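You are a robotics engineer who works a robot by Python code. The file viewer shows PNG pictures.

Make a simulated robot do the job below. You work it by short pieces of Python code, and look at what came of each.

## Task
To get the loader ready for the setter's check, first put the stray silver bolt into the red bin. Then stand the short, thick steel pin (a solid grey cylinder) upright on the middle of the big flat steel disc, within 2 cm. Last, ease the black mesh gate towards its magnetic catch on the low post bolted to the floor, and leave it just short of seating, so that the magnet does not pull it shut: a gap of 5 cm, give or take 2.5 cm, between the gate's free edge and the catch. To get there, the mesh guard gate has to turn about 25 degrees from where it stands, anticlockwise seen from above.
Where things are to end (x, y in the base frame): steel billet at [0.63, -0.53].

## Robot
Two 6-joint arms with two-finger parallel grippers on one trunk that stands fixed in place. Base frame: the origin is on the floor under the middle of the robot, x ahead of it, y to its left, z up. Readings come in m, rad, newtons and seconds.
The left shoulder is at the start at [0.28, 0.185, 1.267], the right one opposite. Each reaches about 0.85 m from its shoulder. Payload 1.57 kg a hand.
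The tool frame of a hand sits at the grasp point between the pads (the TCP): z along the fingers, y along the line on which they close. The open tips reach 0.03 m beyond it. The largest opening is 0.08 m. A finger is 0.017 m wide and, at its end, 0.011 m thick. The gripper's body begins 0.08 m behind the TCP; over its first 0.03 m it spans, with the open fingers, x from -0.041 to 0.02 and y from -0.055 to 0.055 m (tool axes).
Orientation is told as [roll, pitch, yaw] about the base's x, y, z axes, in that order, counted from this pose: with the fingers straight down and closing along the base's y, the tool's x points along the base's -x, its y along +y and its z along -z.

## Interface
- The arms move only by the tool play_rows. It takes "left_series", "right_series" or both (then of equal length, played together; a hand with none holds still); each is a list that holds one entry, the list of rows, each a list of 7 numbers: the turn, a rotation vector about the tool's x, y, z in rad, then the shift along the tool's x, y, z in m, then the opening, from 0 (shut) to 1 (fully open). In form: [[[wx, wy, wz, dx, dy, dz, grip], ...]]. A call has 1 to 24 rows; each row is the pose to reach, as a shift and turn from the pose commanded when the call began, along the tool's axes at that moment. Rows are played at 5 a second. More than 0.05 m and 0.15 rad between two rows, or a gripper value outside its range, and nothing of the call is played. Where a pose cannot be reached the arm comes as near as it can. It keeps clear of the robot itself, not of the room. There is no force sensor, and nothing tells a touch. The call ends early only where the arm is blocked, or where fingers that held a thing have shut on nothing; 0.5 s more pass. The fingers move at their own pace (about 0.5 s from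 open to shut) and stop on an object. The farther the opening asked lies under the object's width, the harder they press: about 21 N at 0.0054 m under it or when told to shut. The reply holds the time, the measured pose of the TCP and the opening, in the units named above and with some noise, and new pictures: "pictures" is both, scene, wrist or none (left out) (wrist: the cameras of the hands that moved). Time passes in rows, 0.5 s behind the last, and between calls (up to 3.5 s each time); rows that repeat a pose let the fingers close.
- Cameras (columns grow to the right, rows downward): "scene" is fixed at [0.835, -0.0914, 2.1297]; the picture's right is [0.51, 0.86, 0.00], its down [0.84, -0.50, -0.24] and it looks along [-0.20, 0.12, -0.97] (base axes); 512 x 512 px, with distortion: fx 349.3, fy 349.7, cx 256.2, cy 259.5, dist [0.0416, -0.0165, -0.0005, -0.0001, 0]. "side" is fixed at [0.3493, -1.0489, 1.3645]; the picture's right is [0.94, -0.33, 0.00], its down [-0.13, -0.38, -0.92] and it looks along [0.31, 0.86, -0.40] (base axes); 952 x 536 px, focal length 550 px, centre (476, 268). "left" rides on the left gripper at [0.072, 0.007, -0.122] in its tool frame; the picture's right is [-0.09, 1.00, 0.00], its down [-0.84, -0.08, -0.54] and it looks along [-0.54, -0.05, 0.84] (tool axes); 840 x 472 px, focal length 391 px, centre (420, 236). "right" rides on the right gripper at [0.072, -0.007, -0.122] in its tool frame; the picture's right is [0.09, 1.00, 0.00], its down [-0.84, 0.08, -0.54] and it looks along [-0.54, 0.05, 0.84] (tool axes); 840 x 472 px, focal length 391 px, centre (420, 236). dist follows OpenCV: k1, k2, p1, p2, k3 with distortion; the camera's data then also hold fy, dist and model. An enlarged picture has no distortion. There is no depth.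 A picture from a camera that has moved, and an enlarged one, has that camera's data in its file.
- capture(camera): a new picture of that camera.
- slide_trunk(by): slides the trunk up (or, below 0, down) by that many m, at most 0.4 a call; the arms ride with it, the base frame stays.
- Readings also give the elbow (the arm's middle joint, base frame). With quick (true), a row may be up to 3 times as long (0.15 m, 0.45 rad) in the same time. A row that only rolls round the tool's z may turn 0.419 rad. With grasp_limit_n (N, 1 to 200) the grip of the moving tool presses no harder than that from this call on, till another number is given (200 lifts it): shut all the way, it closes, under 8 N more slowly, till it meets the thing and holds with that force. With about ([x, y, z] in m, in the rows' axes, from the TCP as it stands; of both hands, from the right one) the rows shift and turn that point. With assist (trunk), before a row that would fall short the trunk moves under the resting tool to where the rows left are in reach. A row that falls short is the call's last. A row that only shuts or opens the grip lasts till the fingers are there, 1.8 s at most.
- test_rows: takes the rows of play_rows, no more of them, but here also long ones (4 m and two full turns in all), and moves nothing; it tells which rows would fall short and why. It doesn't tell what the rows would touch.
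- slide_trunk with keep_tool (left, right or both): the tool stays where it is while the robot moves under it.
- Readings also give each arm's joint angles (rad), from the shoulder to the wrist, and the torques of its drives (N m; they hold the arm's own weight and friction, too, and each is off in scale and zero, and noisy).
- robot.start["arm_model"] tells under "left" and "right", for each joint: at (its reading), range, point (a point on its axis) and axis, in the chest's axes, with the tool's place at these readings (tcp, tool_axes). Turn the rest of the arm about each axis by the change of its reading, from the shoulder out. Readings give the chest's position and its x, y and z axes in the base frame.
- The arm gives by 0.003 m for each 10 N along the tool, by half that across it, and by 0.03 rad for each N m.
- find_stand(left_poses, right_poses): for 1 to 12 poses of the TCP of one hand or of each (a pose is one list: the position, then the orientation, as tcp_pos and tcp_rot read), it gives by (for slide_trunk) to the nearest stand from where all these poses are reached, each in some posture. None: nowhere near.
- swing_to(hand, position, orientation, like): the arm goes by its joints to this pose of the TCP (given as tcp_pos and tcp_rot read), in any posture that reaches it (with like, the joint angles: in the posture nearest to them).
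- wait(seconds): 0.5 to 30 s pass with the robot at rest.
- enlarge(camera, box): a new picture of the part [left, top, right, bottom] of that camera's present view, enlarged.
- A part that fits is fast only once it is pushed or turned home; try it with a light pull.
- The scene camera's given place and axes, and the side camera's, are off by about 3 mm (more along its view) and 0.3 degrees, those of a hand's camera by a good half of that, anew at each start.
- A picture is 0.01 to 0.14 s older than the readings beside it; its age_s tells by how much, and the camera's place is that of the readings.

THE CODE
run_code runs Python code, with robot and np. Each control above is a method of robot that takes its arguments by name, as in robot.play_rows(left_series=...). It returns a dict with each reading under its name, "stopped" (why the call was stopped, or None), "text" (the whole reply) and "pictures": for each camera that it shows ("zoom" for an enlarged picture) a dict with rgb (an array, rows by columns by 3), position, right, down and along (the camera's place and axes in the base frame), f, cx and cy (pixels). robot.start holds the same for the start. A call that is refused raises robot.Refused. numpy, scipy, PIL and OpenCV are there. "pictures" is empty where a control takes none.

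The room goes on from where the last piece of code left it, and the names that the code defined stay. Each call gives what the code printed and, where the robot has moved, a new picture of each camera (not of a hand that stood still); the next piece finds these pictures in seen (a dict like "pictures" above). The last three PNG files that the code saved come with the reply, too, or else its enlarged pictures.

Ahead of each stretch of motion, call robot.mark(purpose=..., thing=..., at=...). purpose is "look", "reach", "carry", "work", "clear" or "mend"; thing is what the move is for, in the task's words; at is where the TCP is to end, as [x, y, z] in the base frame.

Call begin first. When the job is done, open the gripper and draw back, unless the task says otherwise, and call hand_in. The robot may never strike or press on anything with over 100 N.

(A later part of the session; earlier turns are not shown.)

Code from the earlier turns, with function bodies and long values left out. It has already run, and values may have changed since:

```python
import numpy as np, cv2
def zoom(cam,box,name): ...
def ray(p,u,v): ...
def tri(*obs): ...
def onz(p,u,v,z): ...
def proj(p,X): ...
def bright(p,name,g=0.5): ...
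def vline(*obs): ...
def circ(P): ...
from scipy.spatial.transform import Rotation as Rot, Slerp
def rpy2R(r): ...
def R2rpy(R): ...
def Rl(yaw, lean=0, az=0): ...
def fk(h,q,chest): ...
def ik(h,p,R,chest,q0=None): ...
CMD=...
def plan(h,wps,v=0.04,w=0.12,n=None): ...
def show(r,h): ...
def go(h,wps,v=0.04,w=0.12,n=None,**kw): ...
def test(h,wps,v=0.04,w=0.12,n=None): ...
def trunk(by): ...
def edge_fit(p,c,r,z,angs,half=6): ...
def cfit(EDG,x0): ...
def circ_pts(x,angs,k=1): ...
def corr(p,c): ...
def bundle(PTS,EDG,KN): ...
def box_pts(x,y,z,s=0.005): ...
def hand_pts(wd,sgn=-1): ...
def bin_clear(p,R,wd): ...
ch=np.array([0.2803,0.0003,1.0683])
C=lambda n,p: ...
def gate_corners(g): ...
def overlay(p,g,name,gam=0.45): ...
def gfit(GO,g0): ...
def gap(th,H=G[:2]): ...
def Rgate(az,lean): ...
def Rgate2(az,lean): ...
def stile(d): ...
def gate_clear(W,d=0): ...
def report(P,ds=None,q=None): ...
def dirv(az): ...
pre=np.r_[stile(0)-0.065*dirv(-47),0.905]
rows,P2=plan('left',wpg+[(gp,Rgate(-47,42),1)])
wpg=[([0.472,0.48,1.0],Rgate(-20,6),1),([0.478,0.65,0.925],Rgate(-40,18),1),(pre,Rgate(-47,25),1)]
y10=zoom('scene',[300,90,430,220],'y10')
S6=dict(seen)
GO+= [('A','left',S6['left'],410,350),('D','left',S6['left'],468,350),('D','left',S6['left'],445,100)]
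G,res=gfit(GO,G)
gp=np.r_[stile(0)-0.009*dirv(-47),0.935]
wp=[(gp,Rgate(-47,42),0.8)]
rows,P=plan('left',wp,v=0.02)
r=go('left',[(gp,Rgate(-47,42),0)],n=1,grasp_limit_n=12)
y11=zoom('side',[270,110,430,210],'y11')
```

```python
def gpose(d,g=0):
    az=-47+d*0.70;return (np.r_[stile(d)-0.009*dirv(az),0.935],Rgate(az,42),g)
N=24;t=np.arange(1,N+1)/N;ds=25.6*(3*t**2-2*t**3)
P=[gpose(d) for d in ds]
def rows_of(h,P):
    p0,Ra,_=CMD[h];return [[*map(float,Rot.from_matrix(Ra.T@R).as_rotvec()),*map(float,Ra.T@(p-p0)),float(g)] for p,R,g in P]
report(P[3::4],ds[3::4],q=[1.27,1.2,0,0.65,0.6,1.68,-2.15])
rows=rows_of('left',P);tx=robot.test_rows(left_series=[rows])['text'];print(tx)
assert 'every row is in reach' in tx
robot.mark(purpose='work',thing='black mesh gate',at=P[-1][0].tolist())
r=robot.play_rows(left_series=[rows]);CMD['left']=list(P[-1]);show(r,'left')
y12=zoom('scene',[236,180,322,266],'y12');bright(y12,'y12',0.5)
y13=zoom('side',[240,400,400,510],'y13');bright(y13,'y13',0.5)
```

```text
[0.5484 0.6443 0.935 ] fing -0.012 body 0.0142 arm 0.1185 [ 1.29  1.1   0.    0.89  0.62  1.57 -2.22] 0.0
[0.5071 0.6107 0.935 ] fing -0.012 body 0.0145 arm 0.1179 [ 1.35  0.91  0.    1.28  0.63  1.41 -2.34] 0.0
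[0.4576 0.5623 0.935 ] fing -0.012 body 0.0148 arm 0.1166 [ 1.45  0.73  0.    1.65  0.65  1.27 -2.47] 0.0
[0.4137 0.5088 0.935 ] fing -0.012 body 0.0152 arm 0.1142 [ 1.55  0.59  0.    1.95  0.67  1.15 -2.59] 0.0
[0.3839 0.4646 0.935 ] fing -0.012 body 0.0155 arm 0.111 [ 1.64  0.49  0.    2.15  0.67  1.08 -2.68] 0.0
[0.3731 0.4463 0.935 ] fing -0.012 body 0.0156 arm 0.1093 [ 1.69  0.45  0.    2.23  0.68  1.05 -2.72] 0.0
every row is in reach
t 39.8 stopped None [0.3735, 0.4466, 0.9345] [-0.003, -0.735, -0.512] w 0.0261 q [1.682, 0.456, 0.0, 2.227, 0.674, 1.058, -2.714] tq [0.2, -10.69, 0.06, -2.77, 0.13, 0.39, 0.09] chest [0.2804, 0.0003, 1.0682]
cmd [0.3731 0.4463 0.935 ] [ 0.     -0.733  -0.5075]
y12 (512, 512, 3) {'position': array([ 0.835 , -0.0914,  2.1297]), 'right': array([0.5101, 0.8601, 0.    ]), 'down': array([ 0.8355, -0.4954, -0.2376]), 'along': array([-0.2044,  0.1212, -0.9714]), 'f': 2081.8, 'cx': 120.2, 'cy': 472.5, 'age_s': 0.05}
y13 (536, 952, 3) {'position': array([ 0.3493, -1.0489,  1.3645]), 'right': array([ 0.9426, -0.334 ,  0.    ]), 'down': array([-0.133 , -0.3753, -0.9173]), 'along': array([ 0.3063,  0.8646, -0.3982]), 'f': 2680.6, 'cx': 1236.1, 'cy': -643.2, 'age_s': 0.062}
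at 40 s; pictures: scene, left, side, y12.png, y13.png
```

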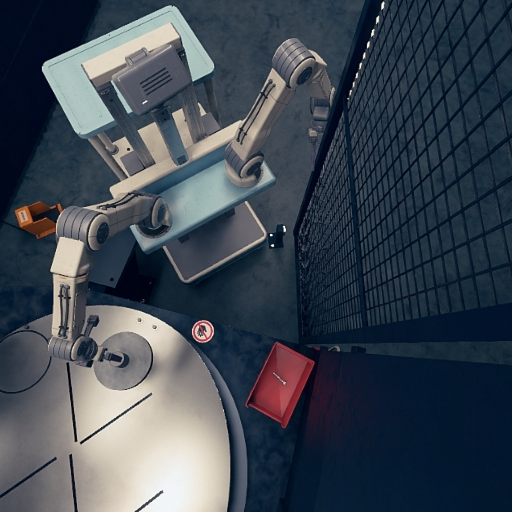

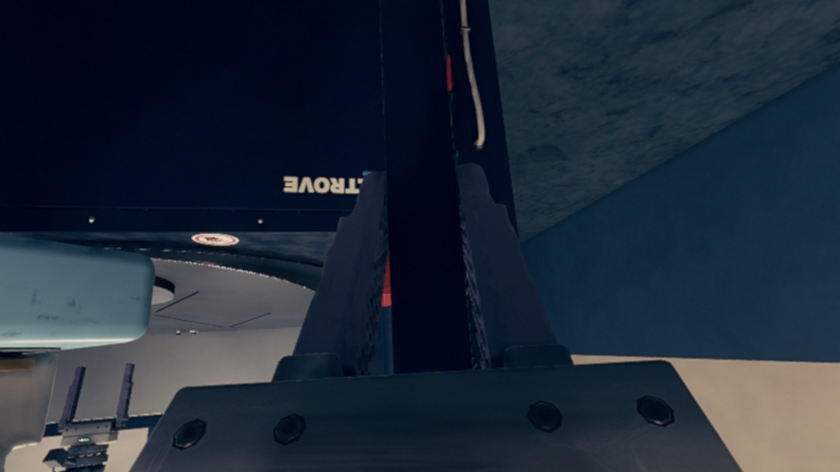

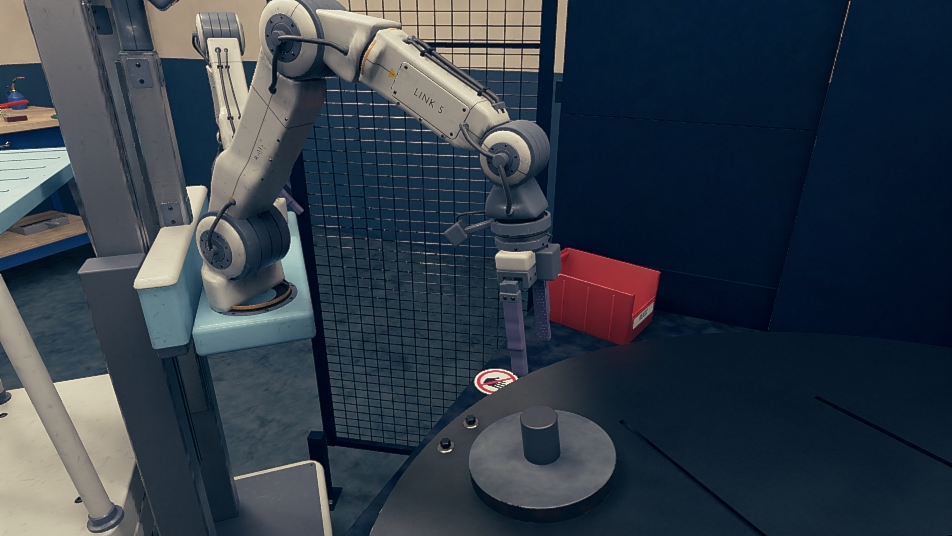

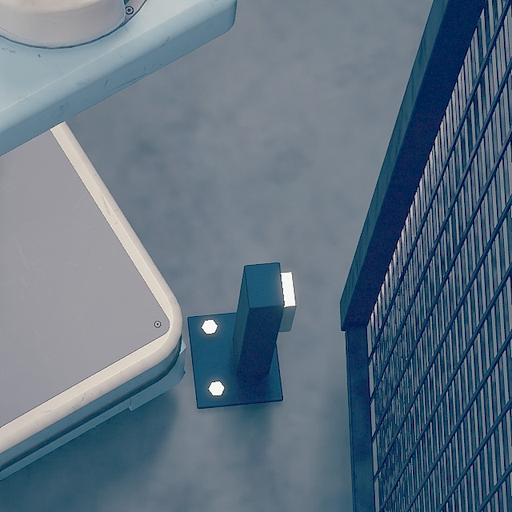

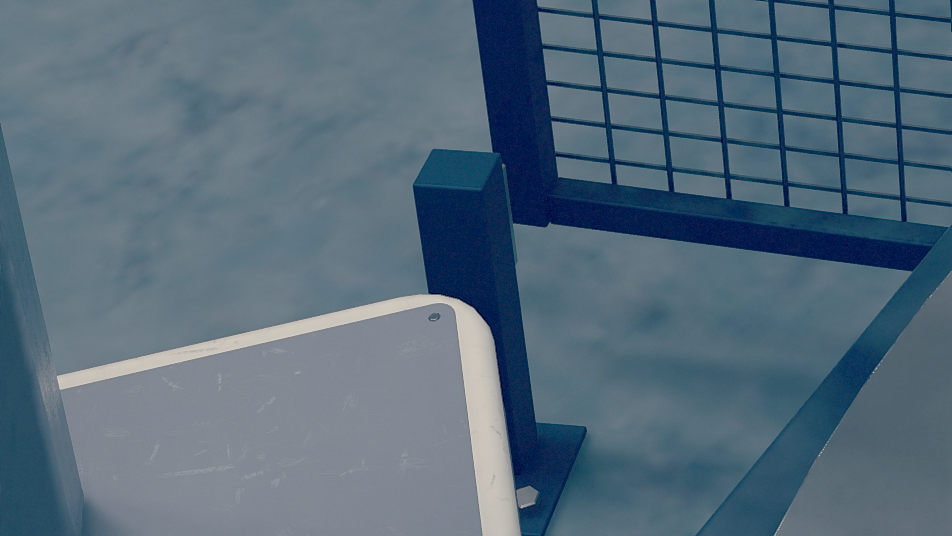

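```python
sc=C('scene',y12);sd=C('side',y13)
M=tri((sc,295.5,306),(sd,506,165));Bb=tri((sc,342,331),(sd,547,227));print(M,Bb)
th=G[2]+np.radians(25.6);n=np.array([np.sin(th),-np.cos(th)])
A_=onz(sc,340,303,Bb[0][2]);M2=onz(sc,292,273,M[0][2])
print('gap',(Bb[0]-M[0])[:2]@n,(A_-M2)[:2]@n,'model',gap(th))
pe,Re,_=CMD['left'];az=-47+25.6*.7
back=np.r_[pe[:2]-0.085*dirv(az),0.975]
wpb=[(back,Rgate(az,30),1)]
CMD['left'][2]=0.8;P=test('left',wpb,v=0.025);CMD['left'][2]=0;report(P,[25.6]*len(P),q=r['left_joint angles'])
```

```text
(array([0.3683, 0.3742, 0.2178]), [0.0004, 0.0004]) (array([0.3903, 0.425 , 0.1189]), [0.0002, 0.0002])
gap 0.055023724172862665 0.05649414681589074 model (np.float64(0.05516582852458795), np.float64(0.6282887111591118))
6 rows; max step 0.0235 0.0524
every row is in reach
[0.3669 0.4497 0.9383] fing 0.0205 body 0.0211 arm 0.1117 [ 1.7   0.44  0.    2.22  0.65  1.06 -2.7 ] 0.0
[0.3545 0.4566 0.945 ] fing 0.0218 body 0.0322 arm 0.1163 [ 1.71  0.42  0.    2.19  0.61  1.07 -2.67] 0.0
[0.3359 0.4669 0.955 ] fing 0.0261 body 0.0489 arm 0.1227 [ 1.74  0.39  0.    2.16  0.54  1.09 -2.63] 0.0
[0.3173 0.4773 0.965 ] fing 0.0419 body 0.0654 arm 0.1287 [ 1.77  0.37  0.    2.11  0.48  1.11 -2.59] 0.0
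[0.305  0.4841 0.9717] fing 0.055 body 0.0765 arm 0.1324 [ 1.78  0.36  0.    2.08  0.44  1.12 -2.57] 0.0
[0.2988 0.4876 0.975 ] fing 0.0619 body 0.082 arm 0.1341 [ 1.79  0.35  0.    2.07  0.43  1.13 -2.56] 0.0
at 40 s; pictures: scene, side
```

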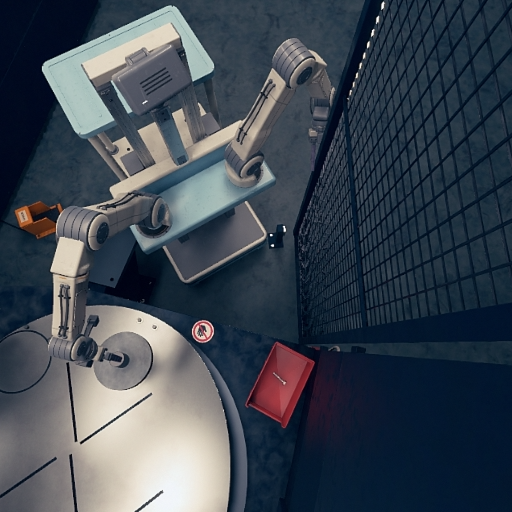

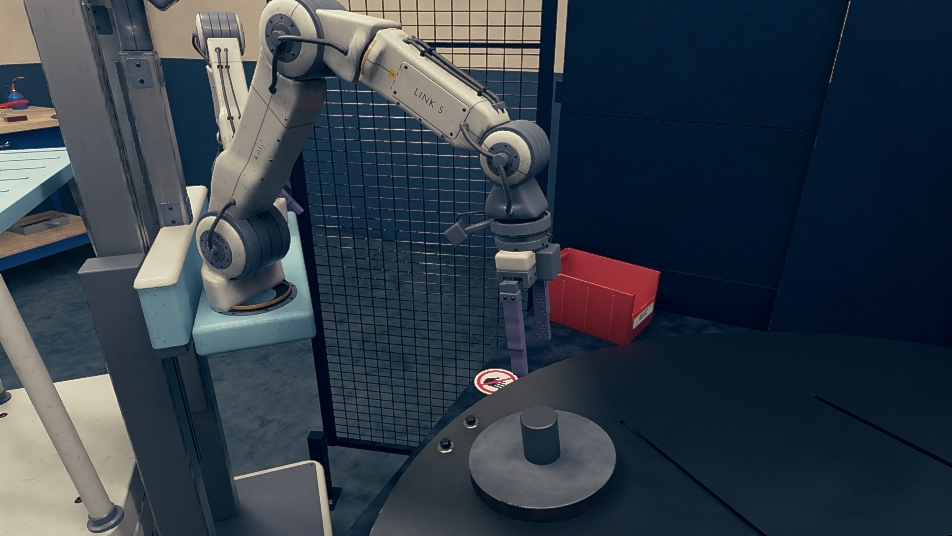

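```python
back=np.r_[pe[:2]-0.115*dirv(az),0.985]
robot.mark(purpose='clear',thing='black mesh gate',at=back.tolist())
r=go('left',[(pe,Re,1)],n=1)
y14=zoom('scene',[236,180,322,266],'y14');bright(y14,'y14',0.5)
```

```text
t 40.6 stopped None [0.3734, 0.4464, 0.9343] [-0.004, -0.735, -0.51] w 0.08 q [1.682, 0.456, 0.0, 2.229, 0.674, 1.058, -2.714] tq [-0.7, -10.16, 0.09, -3.39, 0.26, 0.72, 0.06] chest [0.2804, 0.0003, 1.0683]
cmd [0.3731 0.4463 0.935 ] [ 0.     -0.733  -0.5075]
y14 (512, 512, 3) {'position': array([ 0.835 , -0.0914,  2.1297]), 'right': array([0.5101, 0.8601, 0.    ]), 'down': array([ 0.8355, -0.4954, -0.2376]), 'along': array([-0.2044,  0.1212, -0.9714]), 'f': 2081.8, 'cx': 120.2, 'cy': 472.5, 'age_s': 0.053}
at 41 s; pictures: scene, left, side, y14.png
```

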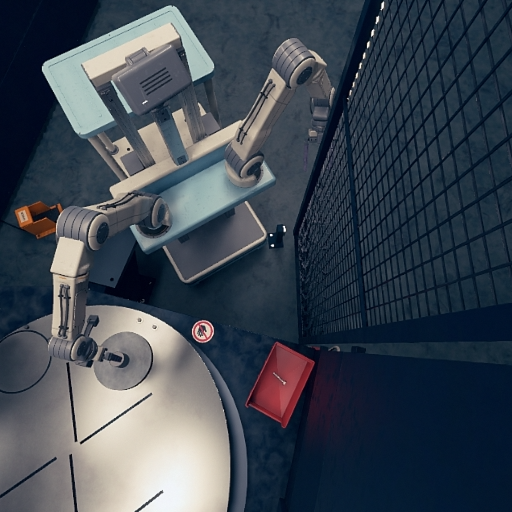

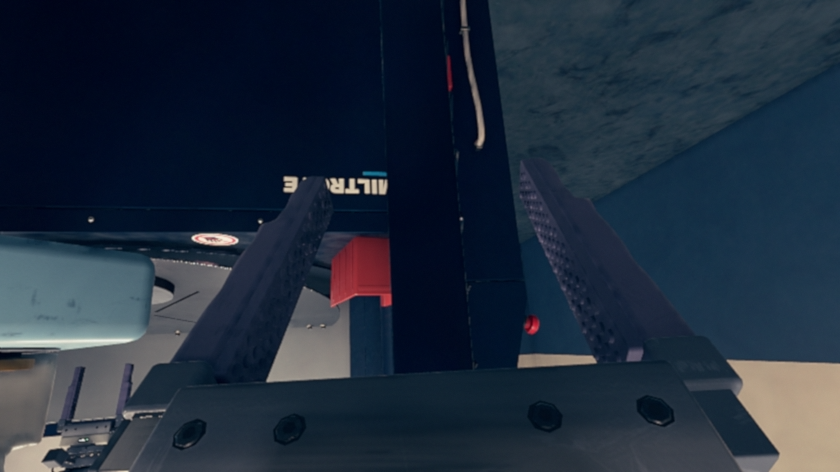

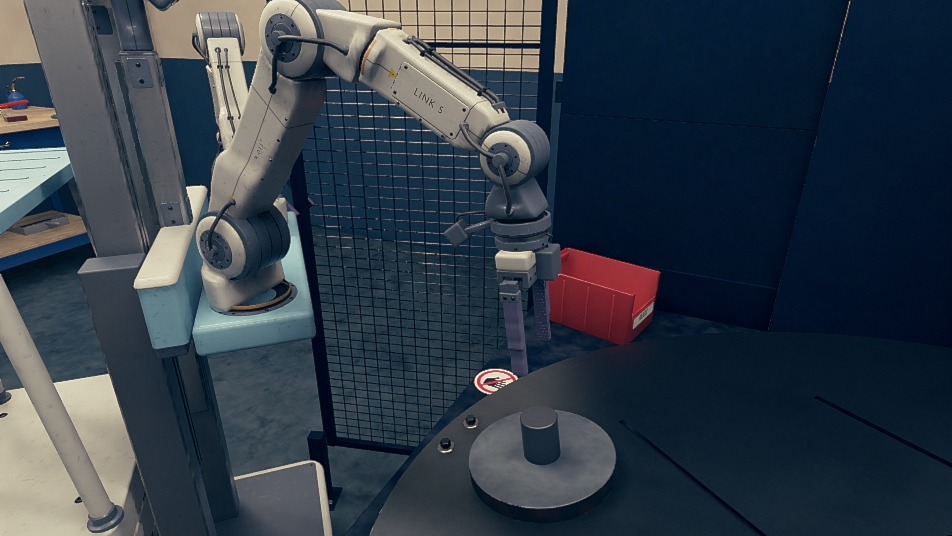

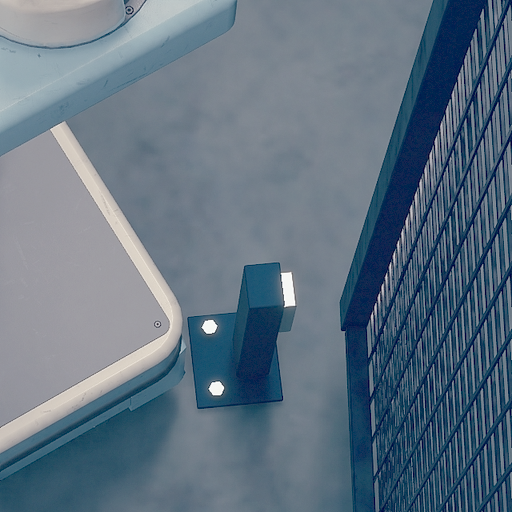

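```python
wpb=[(back,Rgate(az,25),1)]
rows,P=plan('left',wpb,v=0.03);report(P,[25.6]*len(P),q=r['left_joint angles'])
r=go('left',wpb,v=0.03)
y15=zoom('scene',[236,180,322,266],'y15');bright(y15,'y15',0.5)
y16=zoom('side',[460,370,630,530],'y16');bright(y16,'y16',0.7)
y17=zoom('scene',[230,330,330,430],'y17')
```

```text
[0.3664 0.45   0.9383] fing 0.0278 body 0.0215 arm 0.1118 [ 1.7   0.44  0.    2.22  0.65  1.06 -2.7 ] 0.0
[0.353  0.4574 0.945 ] fing 0.0278 body 0.0334 arm 0.1166 [ 1.72  0.42  0.    2.19  0.6   1.07 -2.67] 0.0
[0.3329 0.4686 0.955 ] fing 0.0314 body 0.0511 arm 0.1232 [ 1.74  0.39  0.    2.15  0.53  1.08 -2.62] 0.0
[0.3128 0.4798 0.965 ] fing 0.0477 body 0.0688 arm 0.1293 [ 1.77  0.37  0.    2.11  0.47  1.1  -2.58] 0.0
[0.2927 0.491  0.975 ] fing 0.0688 body 0.0865 arm 0.1348 [ 1.79  0.35  0.    2.06  0.41  1.11 -2.55] 0.0
[0.2793 0.4984 0.9817] fing 0.0838 body 0.0983 arm 0.1382 [ 1.81  0.34  0.    2.03  0.37  1.12 -2.53] 0.0
[0.2726 0.5022 0.985 ] fing 0.0915 body 0.1041 arm 0.1398 [ 1.82  0.33  0.    2.01  0.35  1.13 -2.53] 0.0
t 42.6 stopped None [0.2719, 0.5006, 0.9859] [0.003, -0.434, -0.506] w 0.08 q [1.819, 0.328, 0.0, 2.016, 0.351, 1.129, -2.527] tq [-0.33, -10.79, -0.07, -4.41, 0.21, 0.25, 0.1] chest [0.2804, 0.0003, 1.0683]
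cmd [0.2726 0.5022 0.985 ] [ 0.     -0.4363 -0.5075]
y15 (512, 512, 3) {'position': array([ 0.835 , -0.0914,  2.1297]), 'right': array([0.5101, 0.8601, 0.    ]), 'down': array([ 0.8355, -0.4954, -0.2376]), 'along': array([-0.2044,  0.1212, -0.9714]), 'f': 2081.8, 'cx': 120.2, 'cy': 472.5, 'age_s': 0.077}
y16 (536, 952, 3) {'position': array([ 0.3493, -1.0489,  1.3645]), 'right': array([ 0.9426, -0.334 ,  0.    ]), 'down': array([-0.133 , -0.3753, -0.9173]), 'along': array([ 0.3063,  0.8646, -0.3982]), 'f': 1842.9, 'cx': 244.8, 'cy': -341.7, 'age_s': 0.089}
y17 (512, 512, 3) {'position': array([ 0.835 , -0.0914,  2.1297]), 'right': array([0.5101, 0.8601, 0.    ]), 'down': array([ 0.8355, -0.4954, -0.2376]), 'along': array([-0.2044,  0.1212, -0.9714]), 'f': 1794.0, 'cx': 134.1, 'cy': -358.2, 'age_s': 0.077}
at 43 s; pictures: scene, left, side, y15.png, y16.png, y17.png
```

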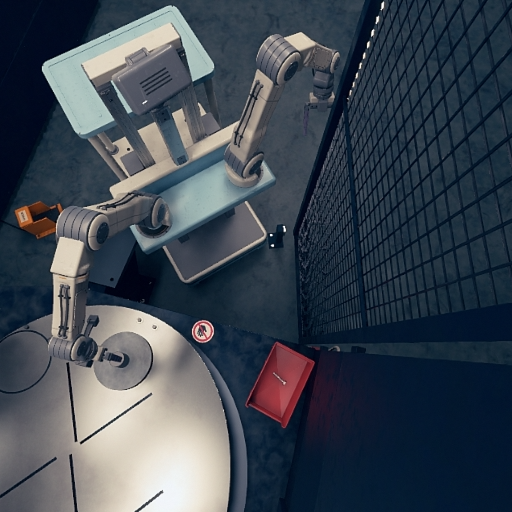

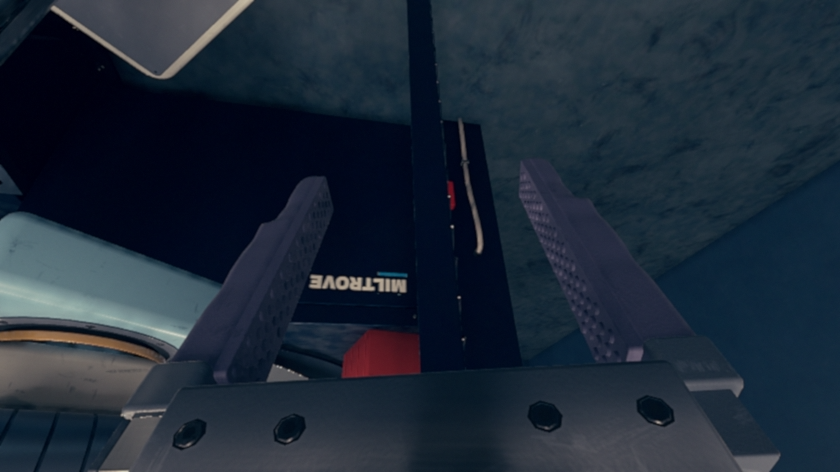

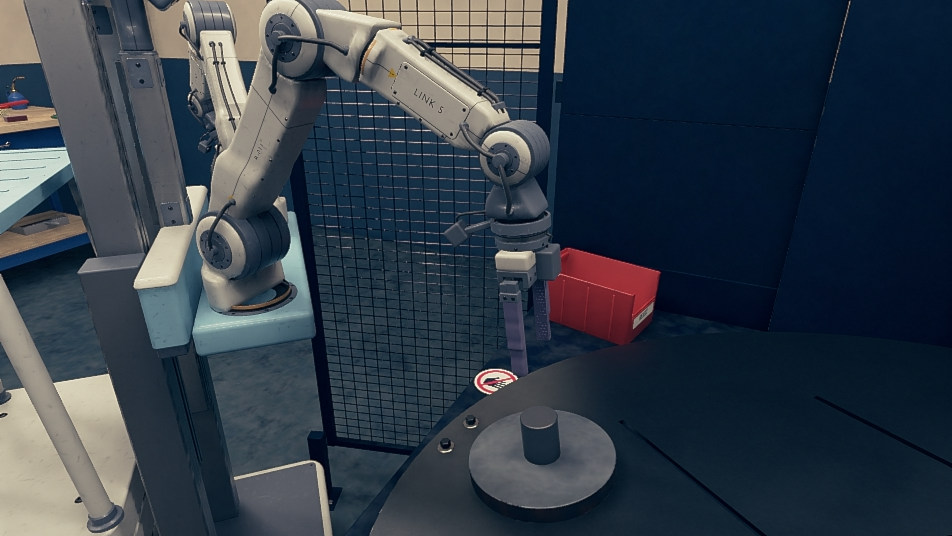

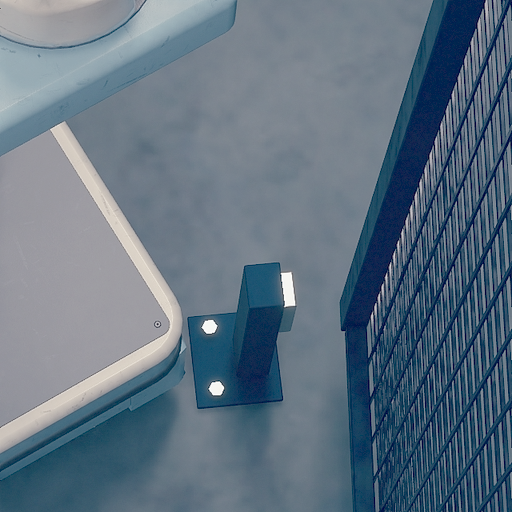

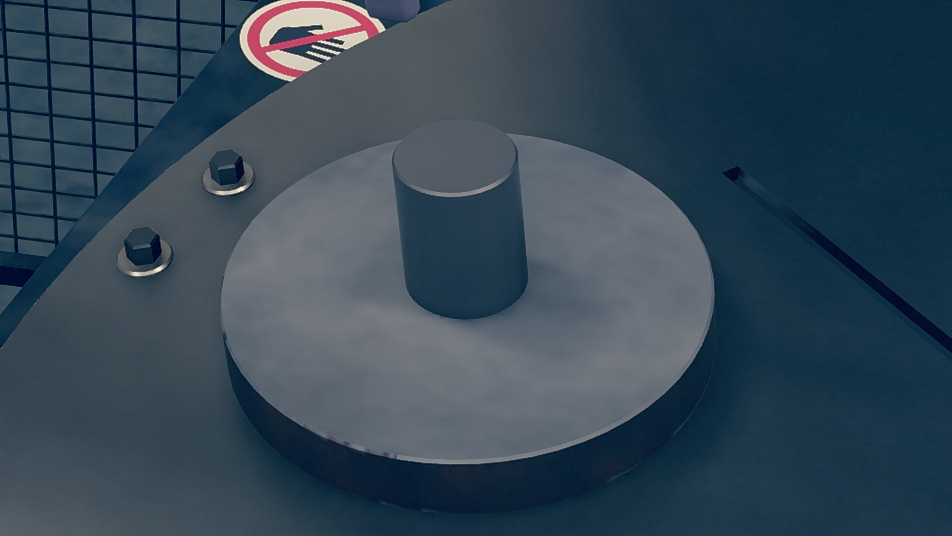

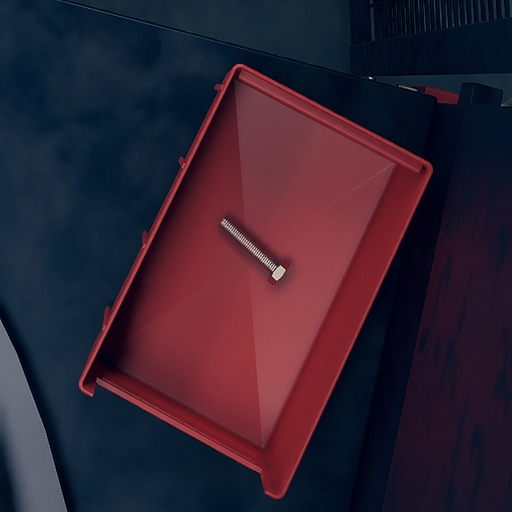

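Request:
hand_in()

```text
Handed in.
```

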